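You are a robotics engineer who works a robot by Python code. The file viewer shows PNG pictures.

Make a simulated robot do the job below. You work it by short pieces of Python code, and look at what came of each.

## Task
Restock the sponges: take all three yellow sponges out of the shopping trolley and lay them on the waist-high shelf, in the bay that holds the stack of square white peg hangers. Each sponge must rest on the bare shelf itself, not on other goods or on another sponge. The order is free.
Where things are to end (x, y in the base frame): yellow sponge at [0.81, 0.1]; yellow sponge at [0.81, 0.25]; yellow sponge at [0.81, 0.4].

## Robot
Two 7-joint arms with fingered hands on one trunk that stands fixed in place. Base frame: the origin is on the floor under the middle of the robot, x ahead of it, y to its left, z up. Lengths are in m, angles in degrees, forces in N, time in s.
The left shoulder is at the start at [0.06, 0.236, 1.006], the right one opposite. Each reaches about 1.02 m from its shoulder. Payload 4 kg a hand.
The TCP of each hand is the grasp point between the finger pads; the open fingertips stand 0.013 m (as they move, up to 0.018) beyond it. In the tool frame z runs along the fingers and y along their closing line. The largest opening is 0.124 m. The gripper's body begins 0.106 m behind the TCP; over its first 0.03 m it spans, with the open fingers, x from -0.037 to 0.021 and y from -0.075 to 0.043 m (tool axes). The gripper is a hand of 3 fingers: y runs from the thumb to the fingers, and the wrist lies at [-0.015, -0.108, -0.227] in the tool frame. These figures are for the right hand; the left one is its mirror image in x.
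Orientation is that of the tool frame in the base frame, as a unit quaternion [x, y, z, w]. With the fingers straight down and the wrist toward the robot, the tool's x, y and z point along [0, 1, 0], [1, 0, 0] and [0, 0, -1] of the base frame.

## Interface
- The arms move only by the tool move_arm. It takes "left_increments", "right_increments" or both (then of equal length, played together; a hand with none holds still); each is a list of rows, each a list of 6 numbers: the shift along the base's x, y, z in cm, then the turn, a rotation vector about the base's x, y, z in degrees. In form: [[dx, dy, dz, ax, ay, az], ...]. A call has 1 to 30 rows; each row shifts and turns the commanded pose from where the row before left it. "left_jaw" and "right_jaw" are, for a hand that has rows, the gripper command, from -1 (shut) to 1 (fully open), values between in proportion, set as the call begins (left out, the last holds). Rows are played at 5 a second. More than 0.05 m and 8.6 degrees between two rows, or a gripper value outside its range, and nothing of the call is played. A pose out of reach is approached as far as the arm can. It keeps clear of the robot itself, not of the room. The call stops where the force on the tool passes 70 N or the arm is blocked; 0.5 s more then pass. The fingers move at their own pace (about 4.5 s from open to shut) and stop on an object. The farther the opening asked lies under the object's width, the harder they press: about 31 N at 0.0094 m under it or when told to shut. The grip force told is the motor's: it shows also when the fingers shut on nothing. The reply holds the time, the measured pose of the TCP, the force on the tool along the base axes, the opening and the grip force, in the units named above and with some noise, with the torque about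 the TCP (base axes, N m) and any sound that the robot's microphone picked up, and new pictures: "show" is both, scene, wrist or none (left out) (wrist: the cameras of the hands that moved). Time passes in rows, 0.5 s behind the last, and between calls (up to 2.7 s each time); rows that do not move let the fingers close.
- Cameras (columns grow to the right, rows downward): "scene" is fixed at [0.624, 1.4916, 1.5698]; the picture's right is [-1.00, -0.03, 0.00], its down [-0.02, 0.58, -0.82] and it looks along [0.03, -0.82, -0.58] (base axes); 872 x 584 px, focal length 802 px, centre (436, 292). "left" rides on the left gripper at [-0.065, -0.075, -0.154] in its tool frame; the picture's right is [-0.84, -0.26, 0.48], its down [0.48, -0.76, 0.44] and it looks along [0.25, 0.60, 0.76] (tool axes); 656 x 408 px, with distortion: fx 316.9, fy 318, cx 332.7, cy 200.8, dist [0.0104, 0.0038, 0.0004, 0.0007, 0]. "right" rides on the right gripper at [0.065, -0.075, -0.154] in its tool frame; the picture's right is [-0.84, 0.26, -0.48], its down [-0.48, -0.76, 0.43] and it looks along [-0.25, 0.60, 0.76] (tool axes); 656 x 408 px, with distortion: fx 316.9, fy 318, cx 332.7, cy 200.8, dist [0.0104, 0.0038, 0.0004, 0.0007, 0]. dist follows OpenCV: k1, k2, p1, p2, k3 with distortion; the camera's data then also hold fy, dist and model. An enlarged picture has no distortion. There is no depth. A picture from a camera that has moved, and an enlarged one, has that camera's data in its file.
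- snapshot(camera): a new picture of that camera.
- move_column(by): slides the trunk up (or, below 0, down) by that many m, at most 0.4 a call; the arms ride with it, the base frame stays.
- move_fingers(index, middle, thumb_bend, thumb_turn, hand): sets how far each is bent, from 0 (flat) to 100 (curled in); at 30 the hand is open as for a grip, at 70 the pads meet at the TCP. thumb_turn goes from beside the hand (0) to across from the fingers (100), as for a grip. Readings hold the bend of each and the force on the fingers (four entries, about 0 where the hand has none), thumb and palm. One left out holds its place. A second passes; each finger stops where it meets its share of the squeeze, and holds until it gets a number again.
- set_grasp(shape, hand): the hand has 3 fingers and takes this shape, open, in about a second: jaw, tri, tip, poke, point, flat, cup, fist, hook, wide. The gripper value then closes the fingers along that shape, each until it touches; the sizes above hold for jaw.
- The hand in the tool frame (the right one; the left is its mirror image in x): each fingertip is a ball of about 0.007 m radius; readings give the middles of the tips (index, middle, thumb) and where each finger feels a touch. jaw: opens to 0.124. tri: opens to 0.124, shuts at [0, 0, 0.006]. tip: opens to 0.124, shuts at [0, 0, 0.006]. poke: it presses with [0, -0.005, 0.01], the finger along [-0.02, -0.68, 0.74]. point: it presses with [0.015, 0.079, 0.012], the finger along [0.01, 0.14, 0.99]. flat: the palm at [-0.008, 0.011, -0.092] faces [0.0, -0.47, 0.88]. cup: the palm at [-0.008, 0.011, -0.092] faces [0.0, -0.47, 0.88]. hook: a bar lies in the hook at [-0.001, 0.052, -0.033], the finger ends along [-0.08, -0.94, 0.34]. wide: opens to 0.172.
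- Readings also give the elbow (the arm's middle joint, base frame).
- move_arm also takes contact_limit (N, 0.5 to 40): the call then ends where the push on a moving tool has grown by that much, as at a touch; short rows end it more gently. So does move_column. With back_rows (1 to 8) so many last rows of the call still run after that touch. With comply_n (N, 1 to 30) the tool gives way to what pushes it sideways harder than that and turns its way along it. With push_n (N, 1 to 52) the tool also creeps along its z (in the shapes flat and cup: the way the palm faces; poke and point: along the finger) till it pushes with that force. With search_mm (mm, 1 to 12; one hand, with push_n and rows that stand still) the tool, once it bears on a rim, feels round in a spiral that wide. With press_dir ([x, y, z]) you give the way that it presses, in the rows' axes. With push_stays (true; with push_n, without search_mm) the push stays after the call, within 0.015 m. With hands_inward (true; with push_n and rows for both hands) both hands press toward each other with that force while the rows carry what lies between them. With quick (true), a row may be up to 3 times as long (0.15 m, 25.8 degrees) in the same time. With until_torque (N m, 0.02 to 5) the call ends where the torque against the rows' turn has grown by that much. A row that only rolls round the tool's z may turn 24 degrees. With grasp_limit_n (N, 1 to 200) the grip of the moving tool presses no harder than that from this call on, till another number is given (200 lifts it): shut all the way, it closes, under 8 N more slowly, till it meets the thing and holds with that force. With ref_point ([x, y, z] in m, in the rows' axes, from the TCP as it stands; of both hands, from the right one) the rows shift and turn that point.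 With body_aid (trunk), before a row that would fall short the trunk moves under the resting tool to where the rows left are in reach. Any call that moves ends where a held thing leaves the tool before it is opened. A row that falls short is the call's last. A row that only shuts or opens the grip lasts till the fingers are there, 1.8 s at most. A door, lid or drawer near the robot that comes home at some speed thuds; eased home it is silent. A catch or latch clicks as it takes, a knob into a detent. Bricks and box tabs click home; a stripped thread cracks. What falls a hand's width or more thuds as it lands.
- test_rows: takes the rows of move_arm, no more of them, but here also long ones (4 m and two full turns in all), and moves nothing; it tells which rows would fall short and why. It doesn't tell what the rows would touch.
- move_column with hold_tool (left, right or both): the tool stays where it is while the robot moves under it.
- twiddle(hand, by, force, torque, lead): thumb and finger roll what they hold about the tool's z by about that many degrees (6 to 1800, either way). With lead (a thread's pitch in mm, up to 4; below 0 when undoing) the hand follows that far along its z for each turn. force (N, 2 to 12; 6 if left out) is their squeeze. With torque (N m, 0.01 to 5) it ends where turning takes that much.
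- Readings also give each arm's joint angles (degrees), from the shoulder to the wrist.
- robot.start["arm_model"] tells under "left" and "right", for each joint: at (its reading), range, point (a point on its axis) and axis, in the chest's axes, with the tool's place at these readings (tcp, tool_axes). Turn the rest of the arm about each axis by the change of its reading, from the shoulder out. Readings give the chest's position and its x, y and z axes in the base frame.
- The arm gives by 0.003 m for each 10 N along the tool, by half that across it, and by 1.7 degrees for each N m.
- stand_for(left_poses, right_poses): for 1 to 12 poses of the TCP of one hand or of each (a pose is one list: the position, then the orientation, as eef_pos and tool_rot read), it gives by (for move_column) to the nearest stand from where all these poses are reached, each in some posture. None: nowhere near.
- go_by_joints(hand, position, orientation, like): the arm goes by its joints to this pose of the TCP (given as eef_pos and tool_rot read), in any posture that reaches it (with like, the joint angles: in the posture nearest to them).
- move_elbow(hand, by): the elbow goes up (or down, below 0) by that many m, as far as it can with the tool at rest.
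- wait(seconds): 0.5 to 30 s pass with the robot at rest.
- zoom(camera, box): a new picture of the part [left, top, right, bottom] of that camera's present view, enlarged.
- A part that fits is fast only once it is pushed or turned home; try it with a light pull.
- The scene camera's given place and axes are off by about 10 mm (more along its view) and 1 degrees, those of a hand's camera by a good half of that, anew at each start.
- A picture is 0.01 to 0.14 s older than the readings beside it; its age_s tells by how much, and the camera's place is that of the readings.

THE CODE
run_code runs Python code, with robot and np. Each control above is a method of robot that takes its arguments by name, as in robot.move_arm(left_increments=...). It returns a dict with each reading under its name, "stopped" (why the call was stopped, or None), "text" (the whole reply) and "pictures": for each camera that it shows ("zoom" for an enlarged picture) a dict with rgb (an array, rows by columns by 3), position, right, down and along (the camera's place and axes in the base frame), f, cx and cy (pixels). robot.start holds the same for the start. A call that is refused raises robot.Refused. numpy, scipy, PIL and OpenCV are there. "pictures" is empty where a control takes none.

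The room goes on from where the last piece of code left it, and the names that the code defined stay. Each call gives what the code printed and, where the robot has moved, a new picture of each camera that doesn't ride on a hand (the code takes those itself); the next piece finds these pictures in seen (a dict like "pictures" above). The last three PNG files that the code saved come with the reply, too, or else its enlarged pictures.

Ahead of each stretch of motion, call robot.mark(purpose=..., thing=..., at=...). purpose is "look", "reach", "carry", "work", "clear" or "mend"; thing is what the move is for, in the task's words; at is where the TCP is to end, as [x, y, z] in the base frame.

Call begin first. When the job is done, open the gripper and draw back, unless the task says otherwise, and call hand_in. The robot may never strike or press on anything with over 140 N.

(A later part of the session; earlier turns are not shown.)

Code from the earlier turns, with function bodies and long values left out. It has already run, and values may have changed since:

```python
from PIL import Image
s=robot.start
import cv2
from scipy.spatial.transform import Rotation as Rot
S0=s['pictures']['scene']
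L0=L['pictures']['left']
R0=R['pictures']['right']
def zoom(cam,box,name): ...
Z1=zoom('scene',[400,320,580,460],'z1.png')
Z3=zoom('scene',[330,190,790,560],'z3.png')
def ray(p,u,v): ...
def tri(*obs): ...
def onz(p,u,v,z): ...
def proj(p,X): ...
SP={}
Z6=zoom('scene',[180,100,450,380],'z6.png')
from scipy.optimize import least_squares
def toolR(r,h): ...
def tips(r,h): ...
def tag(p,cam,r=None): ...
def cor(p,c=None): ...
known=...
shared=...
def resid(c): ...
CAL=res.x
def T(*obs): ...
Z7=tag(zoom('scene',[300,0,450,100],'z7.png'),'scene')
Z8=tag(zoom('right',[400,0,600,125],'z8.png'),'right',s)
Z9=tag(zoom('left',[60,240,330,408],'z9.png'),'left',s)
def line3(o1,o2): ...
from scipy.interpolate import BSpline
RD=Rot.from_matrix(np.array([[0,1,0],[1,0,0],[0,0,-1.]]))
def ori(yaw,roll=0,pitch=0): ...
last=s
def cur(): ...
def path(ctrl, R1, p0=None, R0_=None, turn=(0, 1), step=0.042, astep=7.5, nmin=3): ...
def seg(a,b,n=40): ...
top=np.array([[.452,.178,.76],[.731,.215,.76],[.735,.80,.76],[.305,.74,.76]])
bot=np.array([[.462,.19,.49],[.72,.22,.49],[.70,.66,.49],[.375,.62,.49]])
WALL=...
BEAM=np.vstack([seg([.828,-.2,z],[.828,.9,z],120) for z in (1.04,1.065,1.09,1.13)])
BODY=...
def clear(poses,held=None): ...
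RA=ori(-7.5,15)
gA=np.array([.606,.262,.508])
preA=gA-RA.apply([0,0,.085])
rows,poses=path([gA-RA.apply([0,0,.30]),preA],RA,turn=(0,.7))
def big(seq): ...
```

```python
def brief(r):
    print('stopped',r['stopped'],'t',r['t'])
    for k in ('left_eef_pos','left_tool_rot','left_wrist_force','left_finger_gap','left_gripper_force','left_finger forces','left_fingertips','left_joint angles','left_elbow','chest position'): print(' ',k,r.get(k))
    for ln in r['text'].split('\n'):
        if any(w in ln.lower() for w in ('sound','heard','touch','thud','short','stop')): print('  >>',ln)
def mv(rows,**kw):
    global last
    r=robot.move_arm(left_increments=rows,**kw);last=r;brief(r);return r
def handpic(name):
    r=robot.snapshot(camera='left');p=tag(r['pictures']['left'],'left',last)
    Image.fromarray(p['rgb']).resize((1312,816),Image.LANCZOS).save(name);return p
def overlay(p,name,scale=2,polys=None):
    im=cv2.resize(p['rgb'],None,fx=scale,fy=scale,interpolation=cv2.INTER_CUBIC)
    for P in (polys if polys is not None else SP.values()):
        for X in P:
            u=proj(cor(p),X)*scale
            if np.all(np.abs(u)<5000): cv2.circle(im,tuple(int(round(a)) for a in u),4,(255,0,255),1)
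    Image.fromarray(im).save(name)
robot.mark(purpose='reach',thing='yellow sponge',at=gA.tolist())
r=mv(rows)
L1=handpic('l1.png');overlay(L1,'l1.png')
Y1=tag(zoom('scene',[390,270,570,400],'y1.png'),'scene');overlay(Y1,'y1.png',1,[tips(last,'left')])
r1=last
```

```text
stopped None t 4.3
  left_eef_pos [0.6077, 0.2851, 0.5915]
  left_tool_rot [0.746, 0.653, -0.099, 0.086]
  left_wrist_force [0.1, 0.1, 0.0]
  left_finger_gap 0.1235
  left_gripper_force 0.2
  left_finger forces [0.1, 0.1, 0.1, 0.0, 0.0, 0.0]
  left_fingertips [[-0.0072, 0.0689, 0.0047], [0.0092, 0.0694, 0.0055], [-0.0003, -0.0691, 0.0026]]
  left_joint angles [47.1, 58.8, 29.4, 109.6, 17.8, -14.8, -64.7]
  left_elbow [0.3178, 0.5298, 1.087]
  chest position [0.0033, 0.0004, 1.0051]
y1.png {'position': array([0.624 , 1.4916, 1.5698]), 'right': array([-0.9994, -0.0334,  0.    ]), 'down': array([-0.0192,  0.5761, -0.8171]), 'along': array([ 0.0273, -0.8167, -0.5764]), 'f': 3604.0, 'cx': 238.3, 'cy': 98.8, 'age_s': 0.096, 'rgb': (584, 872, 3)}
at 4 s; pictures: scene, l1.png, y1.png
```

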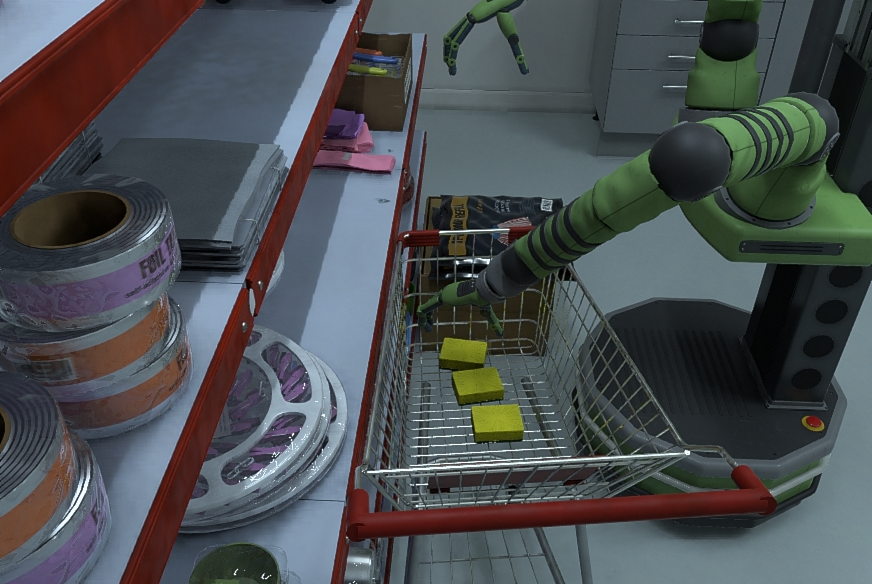

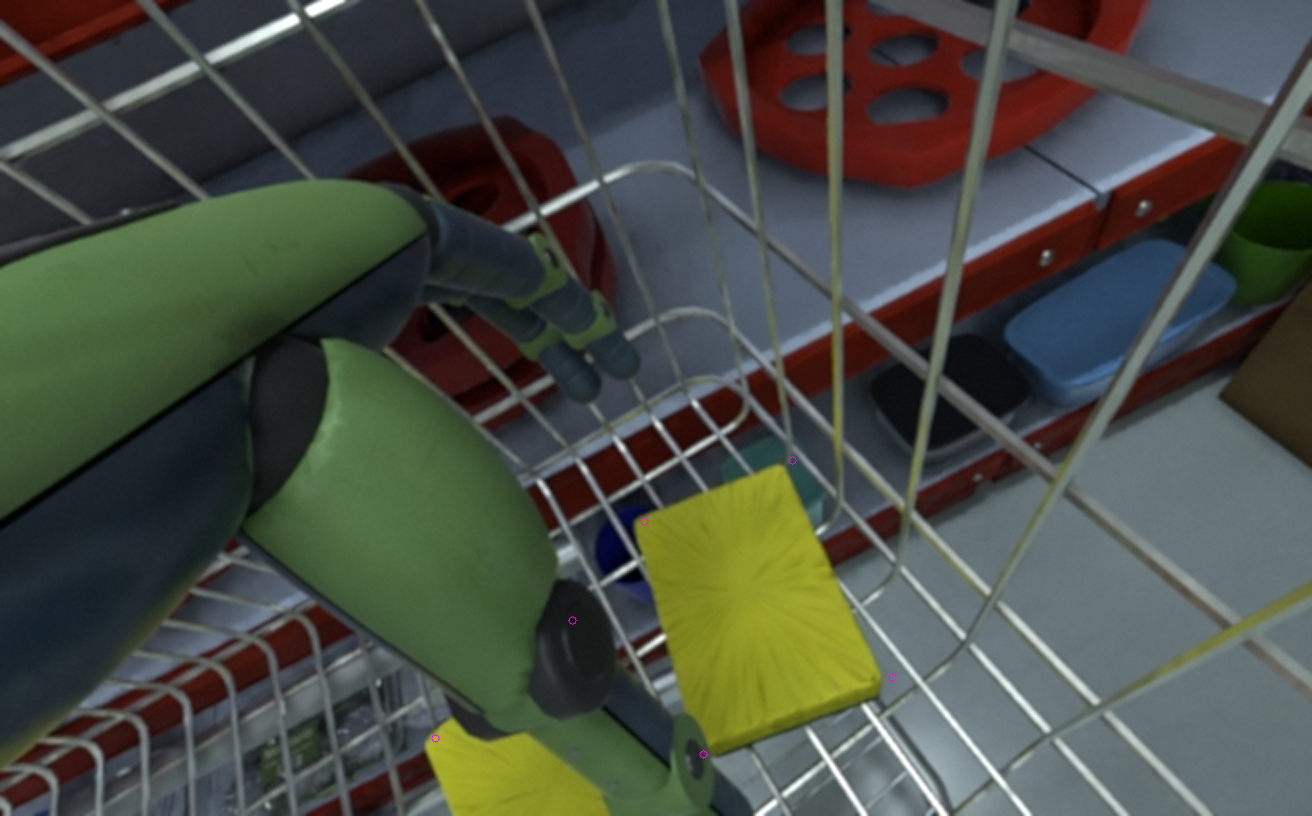

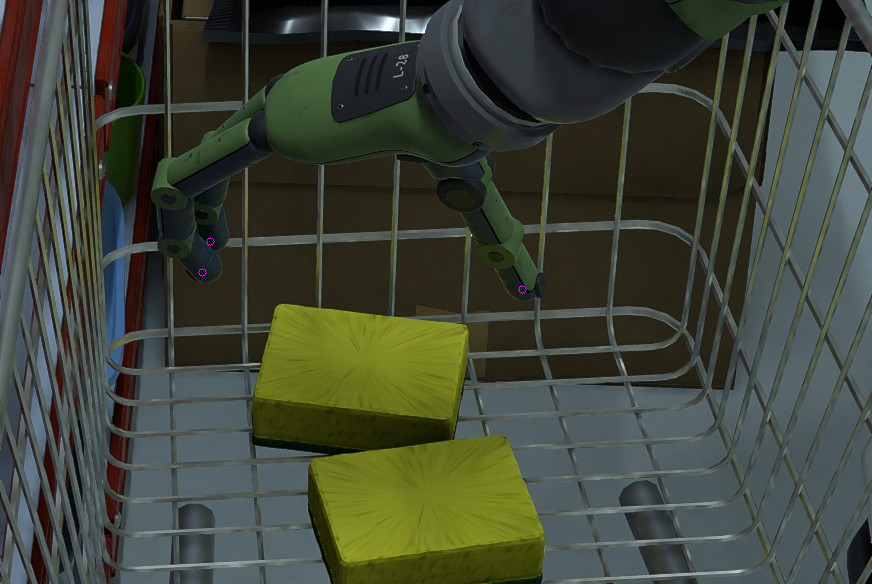

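```python
t1=tips(r1,'left')
known+=[(Y1,205,267,t1[1]),(Y1,523,284,t1[2])]
shared[0].append((L1,782/2,464/2));shared[1].append((L1,880/2,674/2));shared[3].append((L1,635/2,522/2));shared[7].append((L1,426/2,744/2))
def recal():
    global CAL
    res=least_squares(resid,CAL,x_scale=0.01);CAL=res.x
    print(res.cost,CAL.reshape(3,6)[:,:3],np.degrees(CAL.reshape(3,6)[:,3:]))
    for i,k in enumerate('ABC'):
        P=np.array([T(*ob)[0] for ob in shared[4*i:4*i+4]]);SP[k]=P
        d=(P[0]-P[1]+P[3]-P[2])/2;w=(P[3]-P[0]+P[2]-P[1])/2
        print(k,'centre',P.mean(0),'len %.4f wid %.4f yaw %.1f %.1f'%(np.linalg.norm(d),np.linalg.norm(w),np.degrees(np.arctan2(d[1],d[0])),np.degrees(np.arctan2(-w[0],w[1]))),P[:,2])
    for ob in shared[12:]: print(T(*ob))
recal()
```

```text
11.439813900020626 [[-0.0042  0.017   0.0023]
 [-0.004  -0.0055  0.0034]
 [-0.0024 -0.0012 -0.0024]] [[ 0.948   0.7011  0.6226]
 [-0.3326  0.1272  0.3062]
 [ 0.3714  0.0369  0.403 ]]
A centre [0.6071 0.2658 0.5195] len 0.0887 wid 0.0670 yaw -7.7 -5.7 [0.5187 0.521  0.5207 0.5175]
B centre [0.5783 0.3548 0.5194] len 0.0881 wid 0.0651 yaw 13.5 14.3 [0.5204 0.5205 0.5188 0.5181]
C centre [0.5424 0.4528 0.5179] len 0.0888 wid 0.0647 yaw 7.4 6.9 [0.5188 0.5196 0.5163 0.5169]
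(array([0.6617, 0.2075, 0.7592]), [0.0007, 0.0009, 0.0005])
(array([0.7324, 0.2474, 0.7615]), [0.0018, 0.0015, 0.0007])
(array([0.7816, 0.0908, 0.7595]), [0.0002, 0.0002])
(array([ 0.7868, -0.1341,  0.7617]), [0.0004, 0.0004])
(array([0.5293, 0.1871, 0.7566]), [0.0004, 0.0004])
at 4 s; pictures: none, as the robot has not moved
```

```python
gA=np.array([.607,.2675,.514])
robot.mark(purpose='reach',thing='yellow sponge',at=gA.tolist())
rows,poses=path([gA],RA,step=.028)
r=mv(rows,left_jaw=0.82)
if r['stopped'] is None and np.linalg.norm(r['left_wrist_force'])<4:
    r=mv([[0]*6],left_jaw=-1,grasp_limit_n=8)
handpic('l2.png')
Y2=tag(zoom('scene',[390,270,570,400],'y2.png'),'scene')
```

```text
stopped None t 6.3
  left_eef_pos [0.6065, 0.2644, 0.5139]
  left_tool_rot [0.746, 0.653, -0.099, 0.086]
  left_wrist_force [-0.1, 0.3, 0.8]
  left_finger_gap 0.1136
  left_gripper_force 0.2
  left_finger forces [0.0, 0.0, 0.1, 0.1, 0.1, 0.1]
  left_fingertips [[-0.0082, 0.0631, 0.0042], [0.0087, 0.0634, 0.0047], [0.0001, -0.065, 0.0045]]
  left_joint angles [48.8, 70.5, 29.9, 103.7, 13.8, -18.7, -67.6]
  left_elbow [0.3295, 0.5327, 1.0031]
  chest position [0.0028, 0.0008, 1.0037]
stopped None t 10.6
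  left_eef_pos [0.6059, 0.2644, 0.5164]
  left_tool_rot [0.746, 0.653, -0.099, 0.086]
  left_wrist_force [0.2, 0.6, 3.8]
  left_finger_gap 0.0605
  left_gripper_force 8.4
  left_finger forces [0.1, 0.1, 0.0, 0.0, 0.0, 0.0]
  left_fingertips [[-0.0068, 0.0234, 0.0036], [0.0088, 0.0241, 0.0063], [-0.0011, -0.0482, 0.0053]]
  left_joint angles [48.6, 70.2, 29.8, 103.7, 14.0, -18.5, -67.6]
  left_elbow [0.3283, 0.5309, 1.008]
  chest position [0.0026, 0.0007, 1.0038]
y2.png {'position': array([0.624 , 1.4916, 1.5698]), 'right': array([-0.9994, -0.0334,  0.    ]), 'down': array([-0.0192,  0.5761, -0.8171]), 'along': array([ 0.0273, -0.8167, -0.5764]), 'f': 3604.0, 'cx': 238.3, 'cy': 98.8, 'age_s': 0.052, 'rgb': (584, 872, 3)}
at 11 s; pictures: scene, l2.png, y2.png
```

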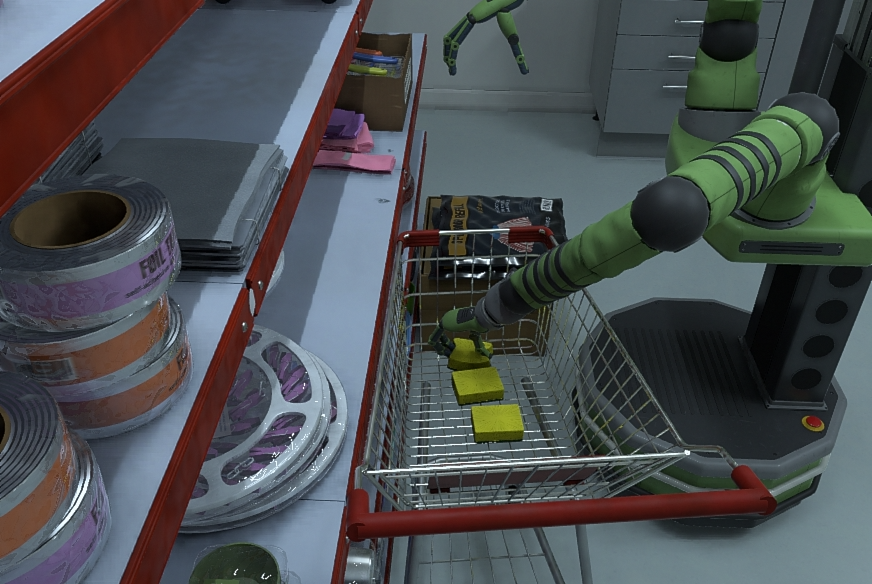

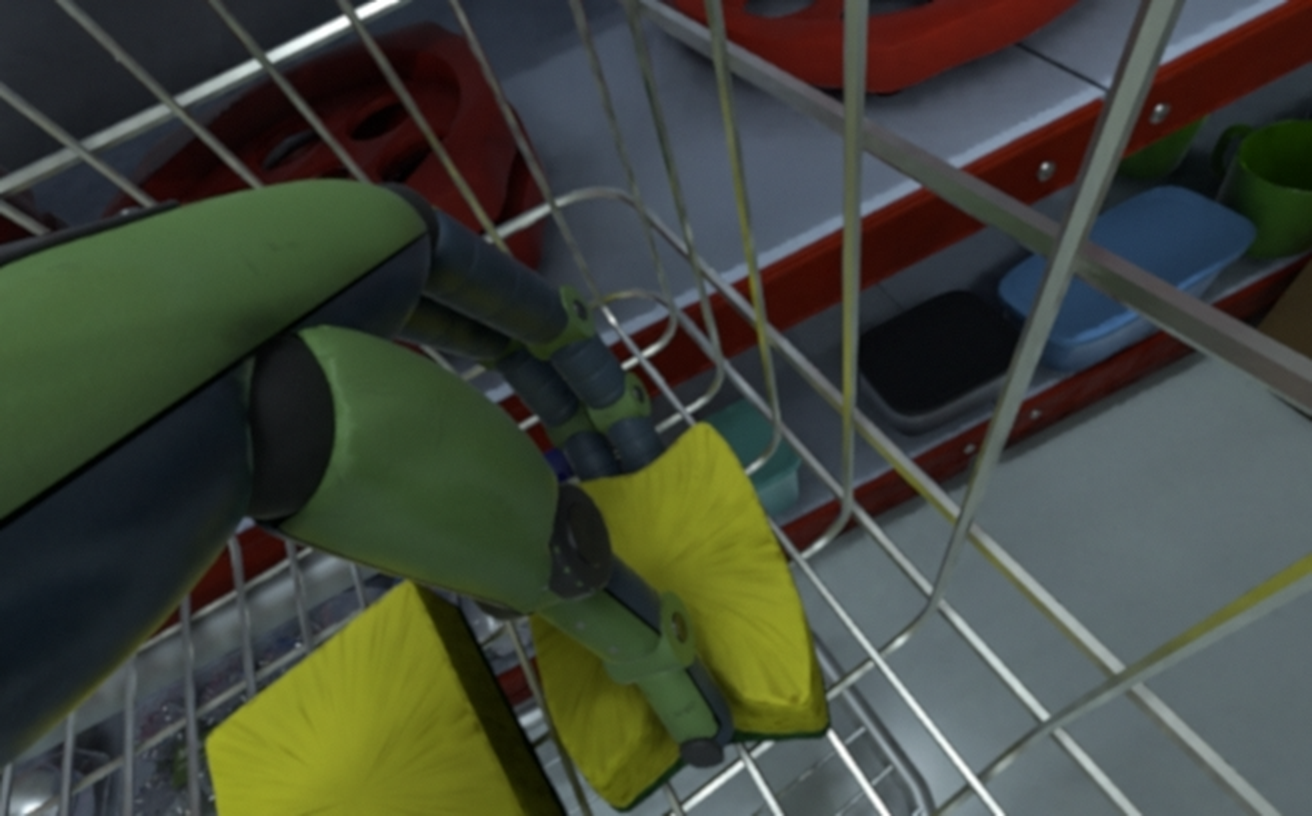

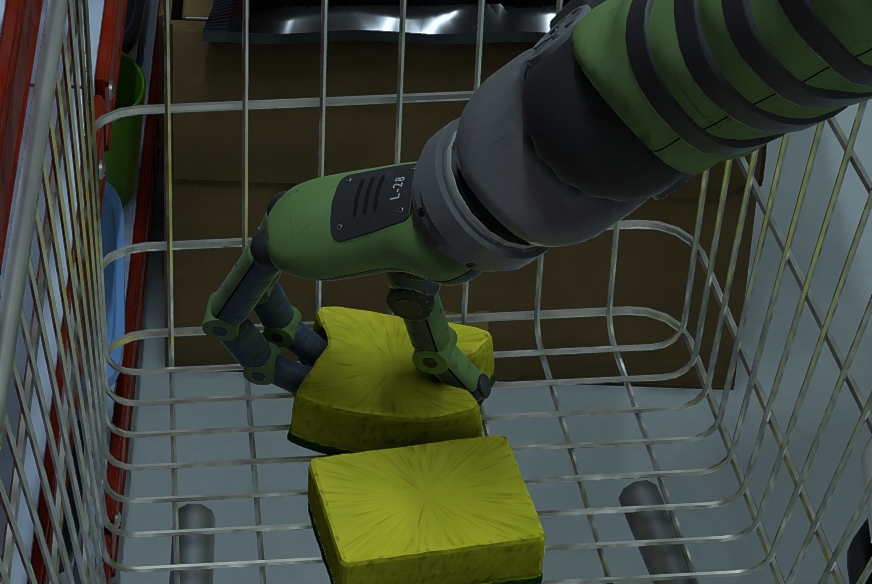

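```python
print(last['text'])
Y3=tag(zoom('scene',[425,315,515,380],'y3.png'),'scene');overlay(Y3,'y3.png',1,[tips(last,'left')])
Y4=tag(zoom('left',[240,260,440,408],'y4.png'),'left',last)
```

```text
t: 10.6
left_eef_pos: [0.6059, 0.2644, 0.5164]
left_tool_rot: [0.746, 0.653, -0.099, 0.086]
left_wrist_force: [0.2, 0.6, 3.8]
left_mean force: [0.33, 0.05, 1.41]
left_wrist_torque: [0.03, 0.05, 0.0]
left_finger_gap: 0.0605
left_gripper_force: 8.4
left_shape: jaw
left_bend: [60.0, 59.0, 44.0, 99.0]
left_finger forces: [0.1, 0.1, 0.0, 0.0, 0.0, 0.0]
left_fingertips: [[-0.0068, 0.0234, 0.0036], [0.0088, 0.0241, 0.0063], [-0.0011, -0.0482, 0.0053]]
left_joint angles: [48.6, 70.2, 29.8, 103.7, 14.0, -18.5, -67.6]
left_elbow: [0.3283, 0.5309, 1.008]
right_eef_pos: [0.5779, -0.0047, 1.005]
right_tool_rot: [0.707, 0.707, -0.001, 0.0]
right_wrist_force: [0.4, -0.3, 0.6]
right_mean force: [0.01, -0.07, -0.07]
right_wrist_torque: [0.01, -0.01, -0.02]
right_finger_gap: 0.1239
right_gripper_force: 0.1
right_shape: jaw
right_bend: [30.0, 30.0, 30.0, 98.0]
right_finger forces: [0.0, 0.0, 0.0, 0.0, 0.0, 0.0]
right_fingertips: [[0.0079, 0.0685, 0.0049], [-0.0089, 0.0692, 0.0052], [0.0004, -0.0685, 0.0021]]
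right_joint angles: [-79.0, 35.2, -59.4, 108.5, -8.3, 26.4, 31.8]
right_elbow: [0.1382, -0.1223, 1.3808]
left joints allow a turn about the tool's z of: [180.0, -360.0]
trunk travel left (down, up): [-0.369, 0.221]
chest position: [0.0026, 0.0007, 1.0038]
chest axes: [[1.0, 0.0, -0.0017], [0.0, 1.0, -0.0012], [0.0017, 0.0012, 1.0]]
y3.png {'position': array([0.624 , 1.4916, 1.5698]), 'right': array([-0.9994, -0.0334,  0.    ]), 'down': array([-0.0192,  0.5761, -0.8171]), 'along': array([ 0.0273, -0.8167, -0.5764]), 'f': 7208.0, 'cx': 130.5, 'cy': -206.6, 'age_s': 0.052, 'rgb': (584, 872, 3)}
y4.png {'position': array([0.5289, 0.2516, 0.6813]), 'right': array([-0.3782, -0.8918, -0.248 ]), 'down': array([-0.7095,  0.4514, -0.5412]), 'along': array([ 0.5946, -0.0287, -0.8035]), 'f': 890.6, 'cx': 307.6, 'cy': -165.5, 'age_s': 0.037, 'rgb': (412, 656, 3)}
at 11 s; pictures: y3.png, y4.png
```

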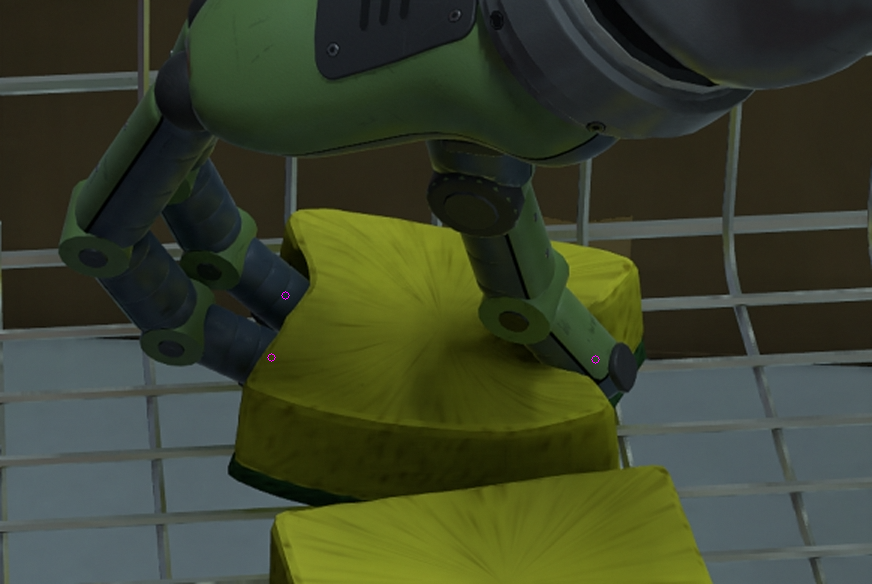

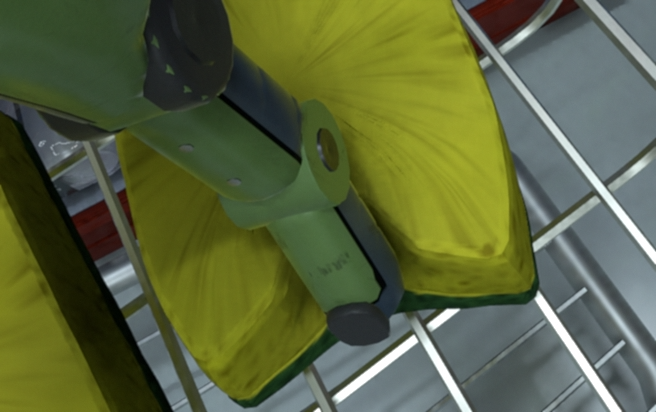

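```python
robot.mark(purpose='carry',thing='yellow sponge',at=[.82,.1,.785])
p,_=cur()
rows,poses=path([p-RA.apply([0,0,.06])],RA,step=.025)
r=mv(rows)
L3=handpic('l3.png')
Y3=tag(zoom('scene',[390,270,570,400],'y3.png'),'scene')
```

```text
stopped None t 12.1
  left_eef_pos [0.6075, 0.2786, 0.5711]
  left_tool_rot [0.746, 0.653, -0.099, 0.086]
  left_wrist_force [-0.3, -0.2, 1.0]
  left_finger_gap 0.0605
  left_gripper_force 8.1
  left_finger forces [0.0, 0.1, 0.1, 0.1, 0.0, 0.0]
  left_fingertips [[-0.0069, 0.0213, 0.0045], [0.0089, 0.0229, 0.0041], [0.0003, -0.0447, 0.0064]]
  left_joint angles [47.5, 61.9, 29.5, 108.0, 16.9, -15.9, -65.5]
  left_elbow [0.3231, 0.5306, 1.0664]
  chest position [0.0028, 0.0008, 1.0037]
y3.png {'position': array([0.624 , 1.4916, 1.5698]), 'right': array([-0.9994, -0.0334,  0.    ]), 'down': array([-0.0192,  0.5761, -0.8171]), 'along': array([ 0.0273, -0.8167, -0.5764]), 'f': 3604.0, 'cx': 238.3, 'cy': 98.8, 'age_s': 0.109, 'rgb': (584, 872, 3)}
at 12 s; pictures: scene, l3.png, y3.png
```

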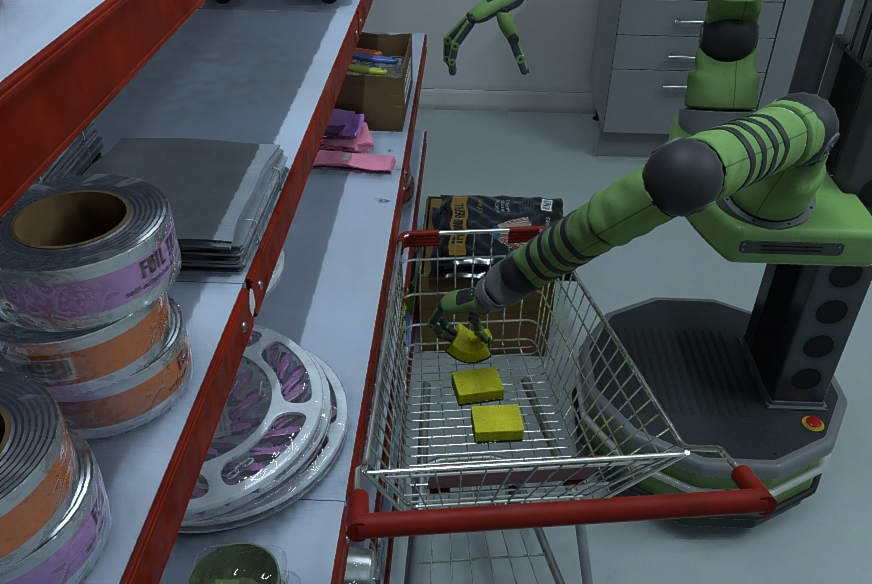

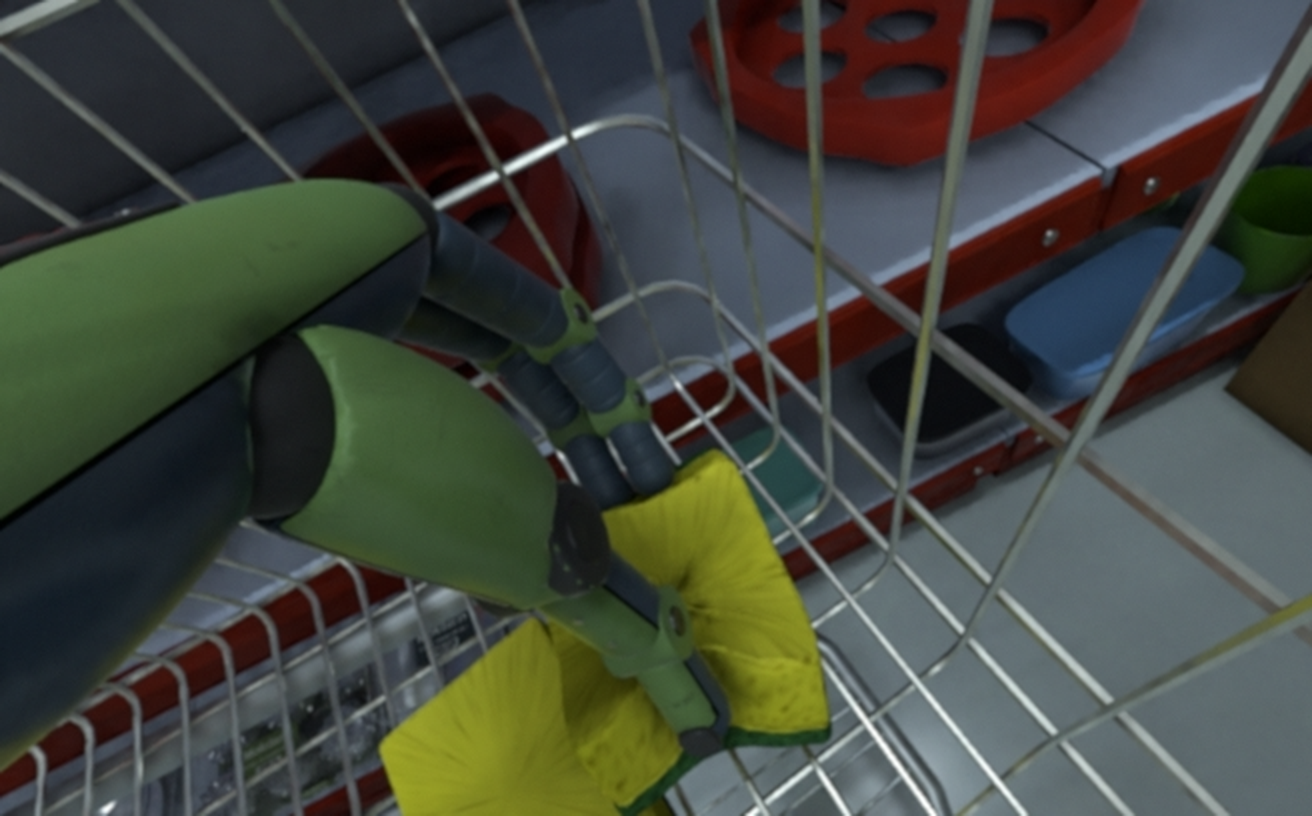

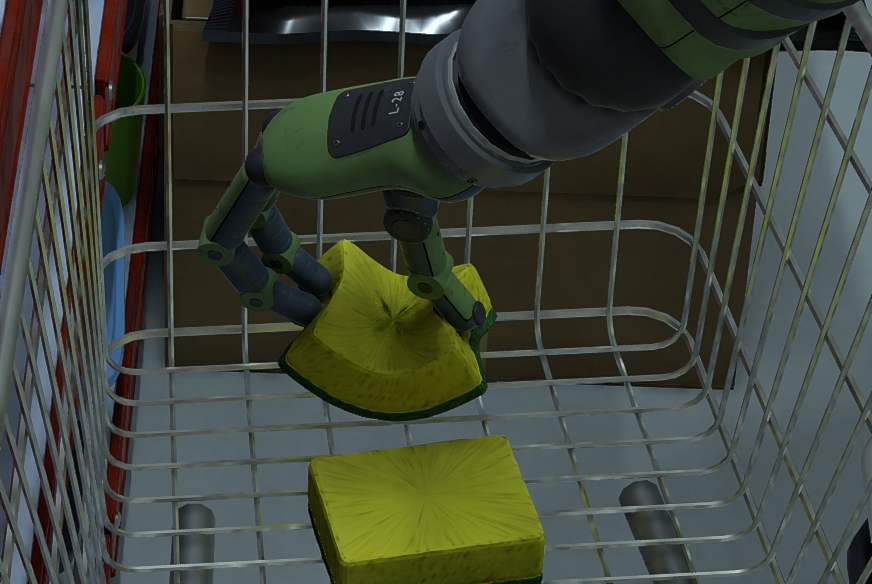

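```python
L4=handpic('l4.png')
Y4=tag(zoom('scene',[390,270,570,400],'y4.png'),'scene')
print('corners',T((Y3,343,240),(L3,718/2,450/2)),T((Y3,497,314),(L3,830/2,738/2)),T((Y3,486,390),(L3,628/2,818/2)))
RPA=ori(0,15)
rows,poses=path([[.60,.32,.78],[.62,.29,.875],[.80,.12,.875],[.821,.1,.825]],RPA,turn=(.3,.9),step=.036)
held=[RA.inv().apply(np.array(v)) for v in ([.04,.035,-.03],[.04,-.04,-.03],[-.06,.04,-.03],[-.06,-.035,-.03],[-.01,.035,-.05],[-.01,-.035,-.05])]
BODY['pip']=([0,.06,-.045],.018);BODY['tip']=([0,.022,.005],.012);BODY['thumb']=([0,-.045,.006],.009)
print(len(rows),clear(poses,held))
print(robot.test_rows(left_increments=rows)['text'])
```

```text
y4.png {'position': array([0.624 , 1.4916, 1.5698]), 'right': array([-0.9994, -0.0334,  0.    ]), 'down': array([-0.0192,  0.5761, -0.8171]), 'along': array([ 0.0273, -0.8167, -0.5764]), 'f': 3604.0, 'cx': 238.3, 'cy': 98.8, 'age_s': 0.109, 'rgb': (584, 872, 3)}
corners (array([0.6188, 0.25  , 0.577 ]), [0.0017, 0.0017]) (array([0.5478, 0.2584, 0.5435]), [0.0004, 0.0004]) (array([0.5532, 0.3143, 0.5465]), [0.0001, 0.0001])
19 {'wrist': (0.061, 0.069), 'flange': (0.09, 0.045), 'cam': (0.051, 0.07), 'palm': (0.079, 0.047), 'knuckle': (0.053, 0.052), 'pip': (0.037, 0.108), 'tip': (0.055, 0.169), 'thumb': (0.074, 0.196), 'sp0': (0.071, 0.203), 'sp1': (0.028, 0.201), 'sp2': (0.082, 0.235), 'sp3': (0.045, 0.231), 'sp4': (0.063, 0.234), 'sp5': (0.039, 0.232)}
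every row is in reach
left fingertips at the last pose, as now bent (base frame): [[0.843, 0.094, 0.824], [0.845, 0.109, 0.819], [0.777, 0.1, 0.82]]
at 12 s; pictures: scene, l4.png, y4.png
```

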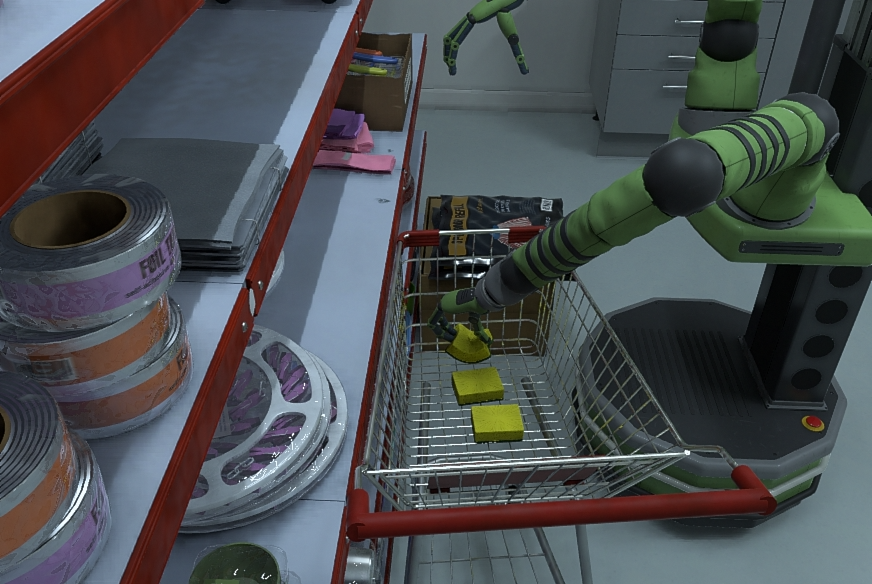

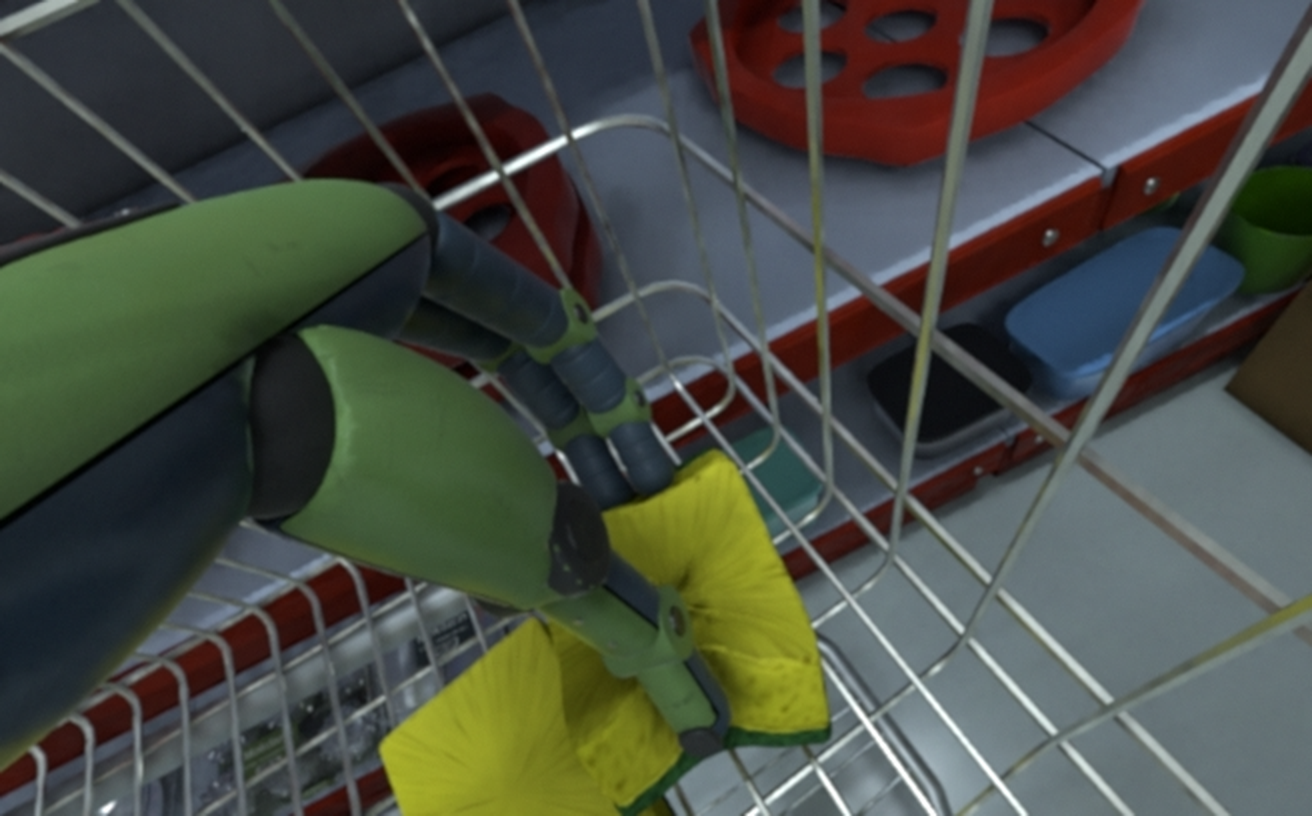

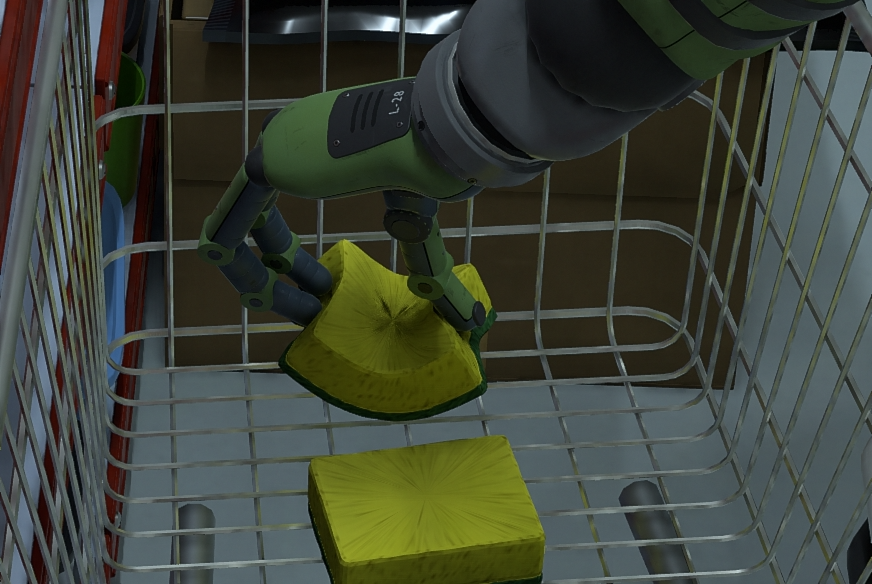

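```python
rows,poses=path([[.60,.325,.79],[.62,.30,.885],[.80,.12,.875],[.822,.097,.825]],RPA,turn=(.3,.9),step=.038)
print(len(rows),clear(poses,held))
r=mv(rows)
L5=handpic('l5.png')
Y5=tag(zoom('scene',[280,110,460,240],'y5.png'),'scene');overlay(Y5,'y5.png',1,[tips(last,'left'),[[.81,.1,.76]]])
```

```text
19 {'wrist': (0.061, 0.068), 'flange': (0.09, 0.044), 'cam': (0.051, 0.07), 'palm': (0.079, 0.046), 'knuckle': (0.053, 0.05), 'pip': (0.037, 0.105), 'tip': (0.055, 0.167), 'thumb': (0.074, 0.195), 'sp0': (0.071, 0.2), 'sp1': (0.028, 0.198), 'sp2': (0.084, 0.234), 'sp3': (0.045, 0.23), 'sp4': (0.066, 0.232), 'sp5': (0.039, 0.23)}
stopped stopped in row 12 (left hand): the held thing left the tool; the commanded pose is now the measured one t 15.0
  left_eef_pos [0.6873, 0.2366, 0.8838]
  left_tool_rot [0.717, 0.685, -0.092, 0.09]
  left_wrist_force [-1.2, -0.2, 0.0]
  left_finger_gap 0.0137
  left_gripper_force 0.1
  left_finger forces [0.0, 0.0, 0.2, 0.0, 0.1, 0.0]
  left_fingertips [[-0.0082, 0.0049, 0.005], [0.0088, 0.0043, 0.0059], [0.0003, -0.0244, 0.0075]]
  left_joint angles [-4.3, 27.9, -11.2, 104.7, 24.0, 12.0, -30.1]
  left_elbow [0.2765, 0.3392, 1.3252]
  chest position [0.0018, 0.0016, 1.0066]
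  >> stopped in row 12 (left hand): the held thing left the tool; the commanded pose is now the measured one
y5.png {'position': array([0.624 , 1.4916, 1.5698]), 'right': array([-0.9994, -0.0334,  0.    ]), 'down': array([-0.0192,  0.5761, -0.8171]), 'along': array([ 0.0273, -0.8167, -0.5764]), 'f': 3604.0, 'cx': 732.5, 'cy': 817.6, 'age_s': 0.082, 'rgb': (584, 872, 3)}
at 16 s; pictures: scene, l5.png, y5.png
```

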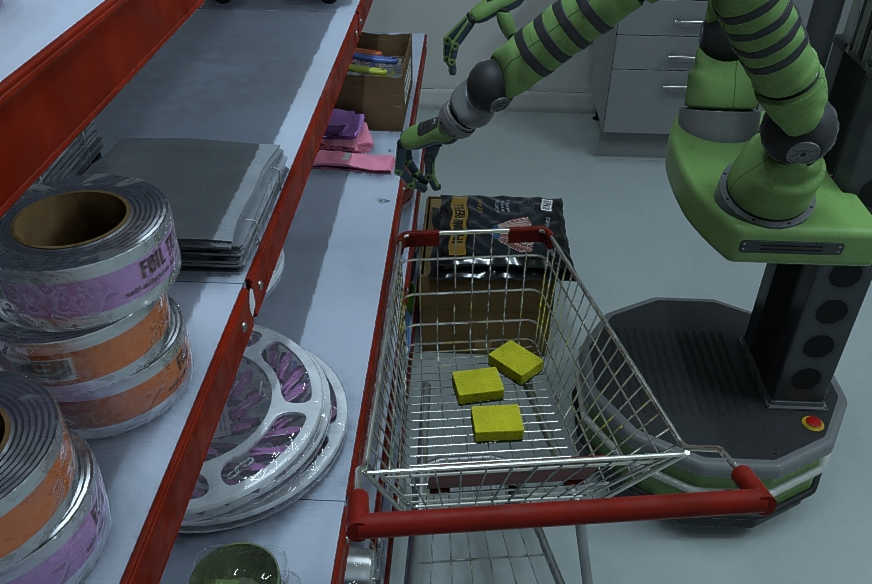

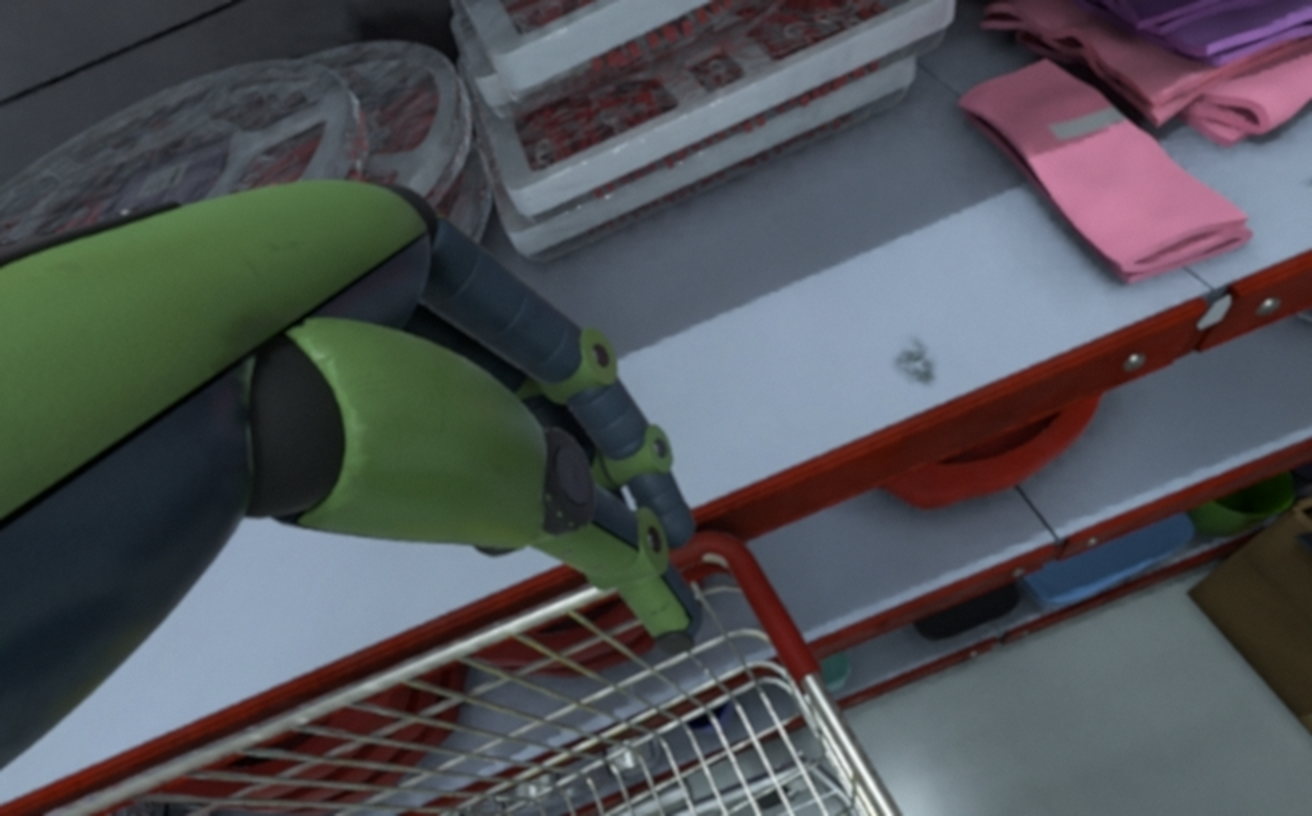

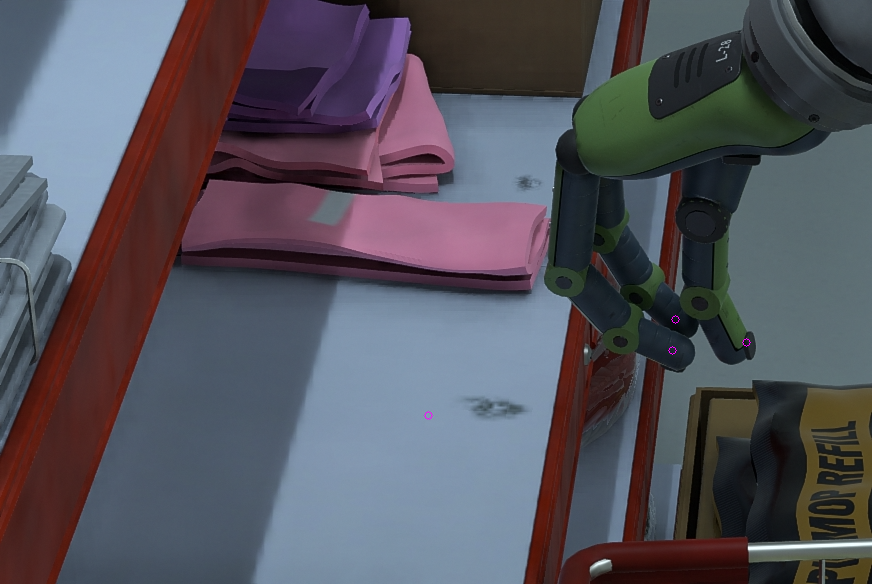

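```python
print(last['text'])
W1=tag(zoom('scene',[400,320,580,460],'w1.png'),'scene');overlay(W1,'w1.png',1)
W2=tag(zoom('scene',[470,320,580,400],'w2.png'),'scene')
rr=robot.snapshot(camera='right');R1=tag(rr['pictures']['right'],'right',last);Image.fromarray(R1['rgb']).resize((1312,816),Image.LANCZOS).save('r1.png')
```

```text
t: 15.0
left_eef_pos: [0.6873, 0.2366, 0.8838]
left_tool_rot: [0.717, 0.685, -0.092, 0.09]
left_wrist_force: [-1.2, -0.2, 0.0]
left_wrist_torque: [0.01, -0.03, -0.03]
left_finger_gap: 0.0137
left_gripper_force: 0.1
left_shape: jaw
left_bend: [70.0, 71.0, 59.0, 100.0]
left_finger forces: [0.0, 0.0, 0.2, 0.0, 0.1, 0.0]
left_fingertips: [[-0.0082, 0.0049, 0.005], [0.0088, 0.0043, 0.0059], [0.0003, -0.0244, 0.0075]]
left_joint angles: [-4.3, 27.9, -11.2, 104.7, 24.0, 12.0, -30.1]
left_elbow: [0.2765, 0.3392, 1.3252]
right_eef_pos: [0.5778, -0.0049, 1.0051]
right_tool_rot: [0.707, 0.707, -0.001, 0.0]
right_wrist_force: [-0.5, 0.0, 1.1]
right_wrist_torque: [0.03, 0.02, 0.01]
right_finger_gap: 0.1239
right_gripper_force: 0.2
right_shape: jaw
right_bend: [30.0, 30.0, 30.0, 98.0]
right_finger forces: [0.0, 0.0, 0.0, 0.0, 0.0, 0.0]
right_fingertips: [[0.0079, 0.0685, 0.0049], [-0.0089, 0.0692, 0.0052], [0.0004, -0.0685, 0.0021]]
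right_joint angles: [-79.1, 35.3, -59.4, 108.6, -8.4, 26.3, 31.8]
right_elbow: [0.1406, -0.1217, 1.3822]
left joints allow a turn about the tool's z of: [180.0, -70.0]
trunk travel left (down, up): [-0.369, 0.221]
chest position: [0.0018, 0.0016, 1.0066]
chest axes: [[1.0, 0.0001, -0.0019], [-0.0001, 1.0, -0.0008], [0.0019, 0.0008, 1.0]]
stopped in row 12 (left hand): the held thing left the tool; the commanded pose is now the measured one
w1.png {'position': array([0.624 , 1.4916, 1.5698]), 'right': array([-0.9994, -0.0334,  0.    ]), 'down': array([-0.0192,  0.5761, -0.8171]), 'along': array([ 0.0273, -0.8167, -0.5764]), 'f': 3346.6, 'cx': 210.7, 'cy': -116.8, 'age_s': 0.082, 'rgb': (584, 872, 3)}
w2.png {'position': array([0.624 , 1.4916, 1.5698]), 'right': array([-0.9994, -0.0334,  0.    ]), 'down': array([-0.0192,  0.5761, -0.8171]), 'along': array([ 0.0273, -0.8167, -0.5764]), 'f': 5856.5, 'cx': -213.7, 'cy': -204.4, 'age_s': 0.082, 'rgb': (584, 872, 3)}
at 16 s; pictures: w1.png, w2.png, r1.png
```

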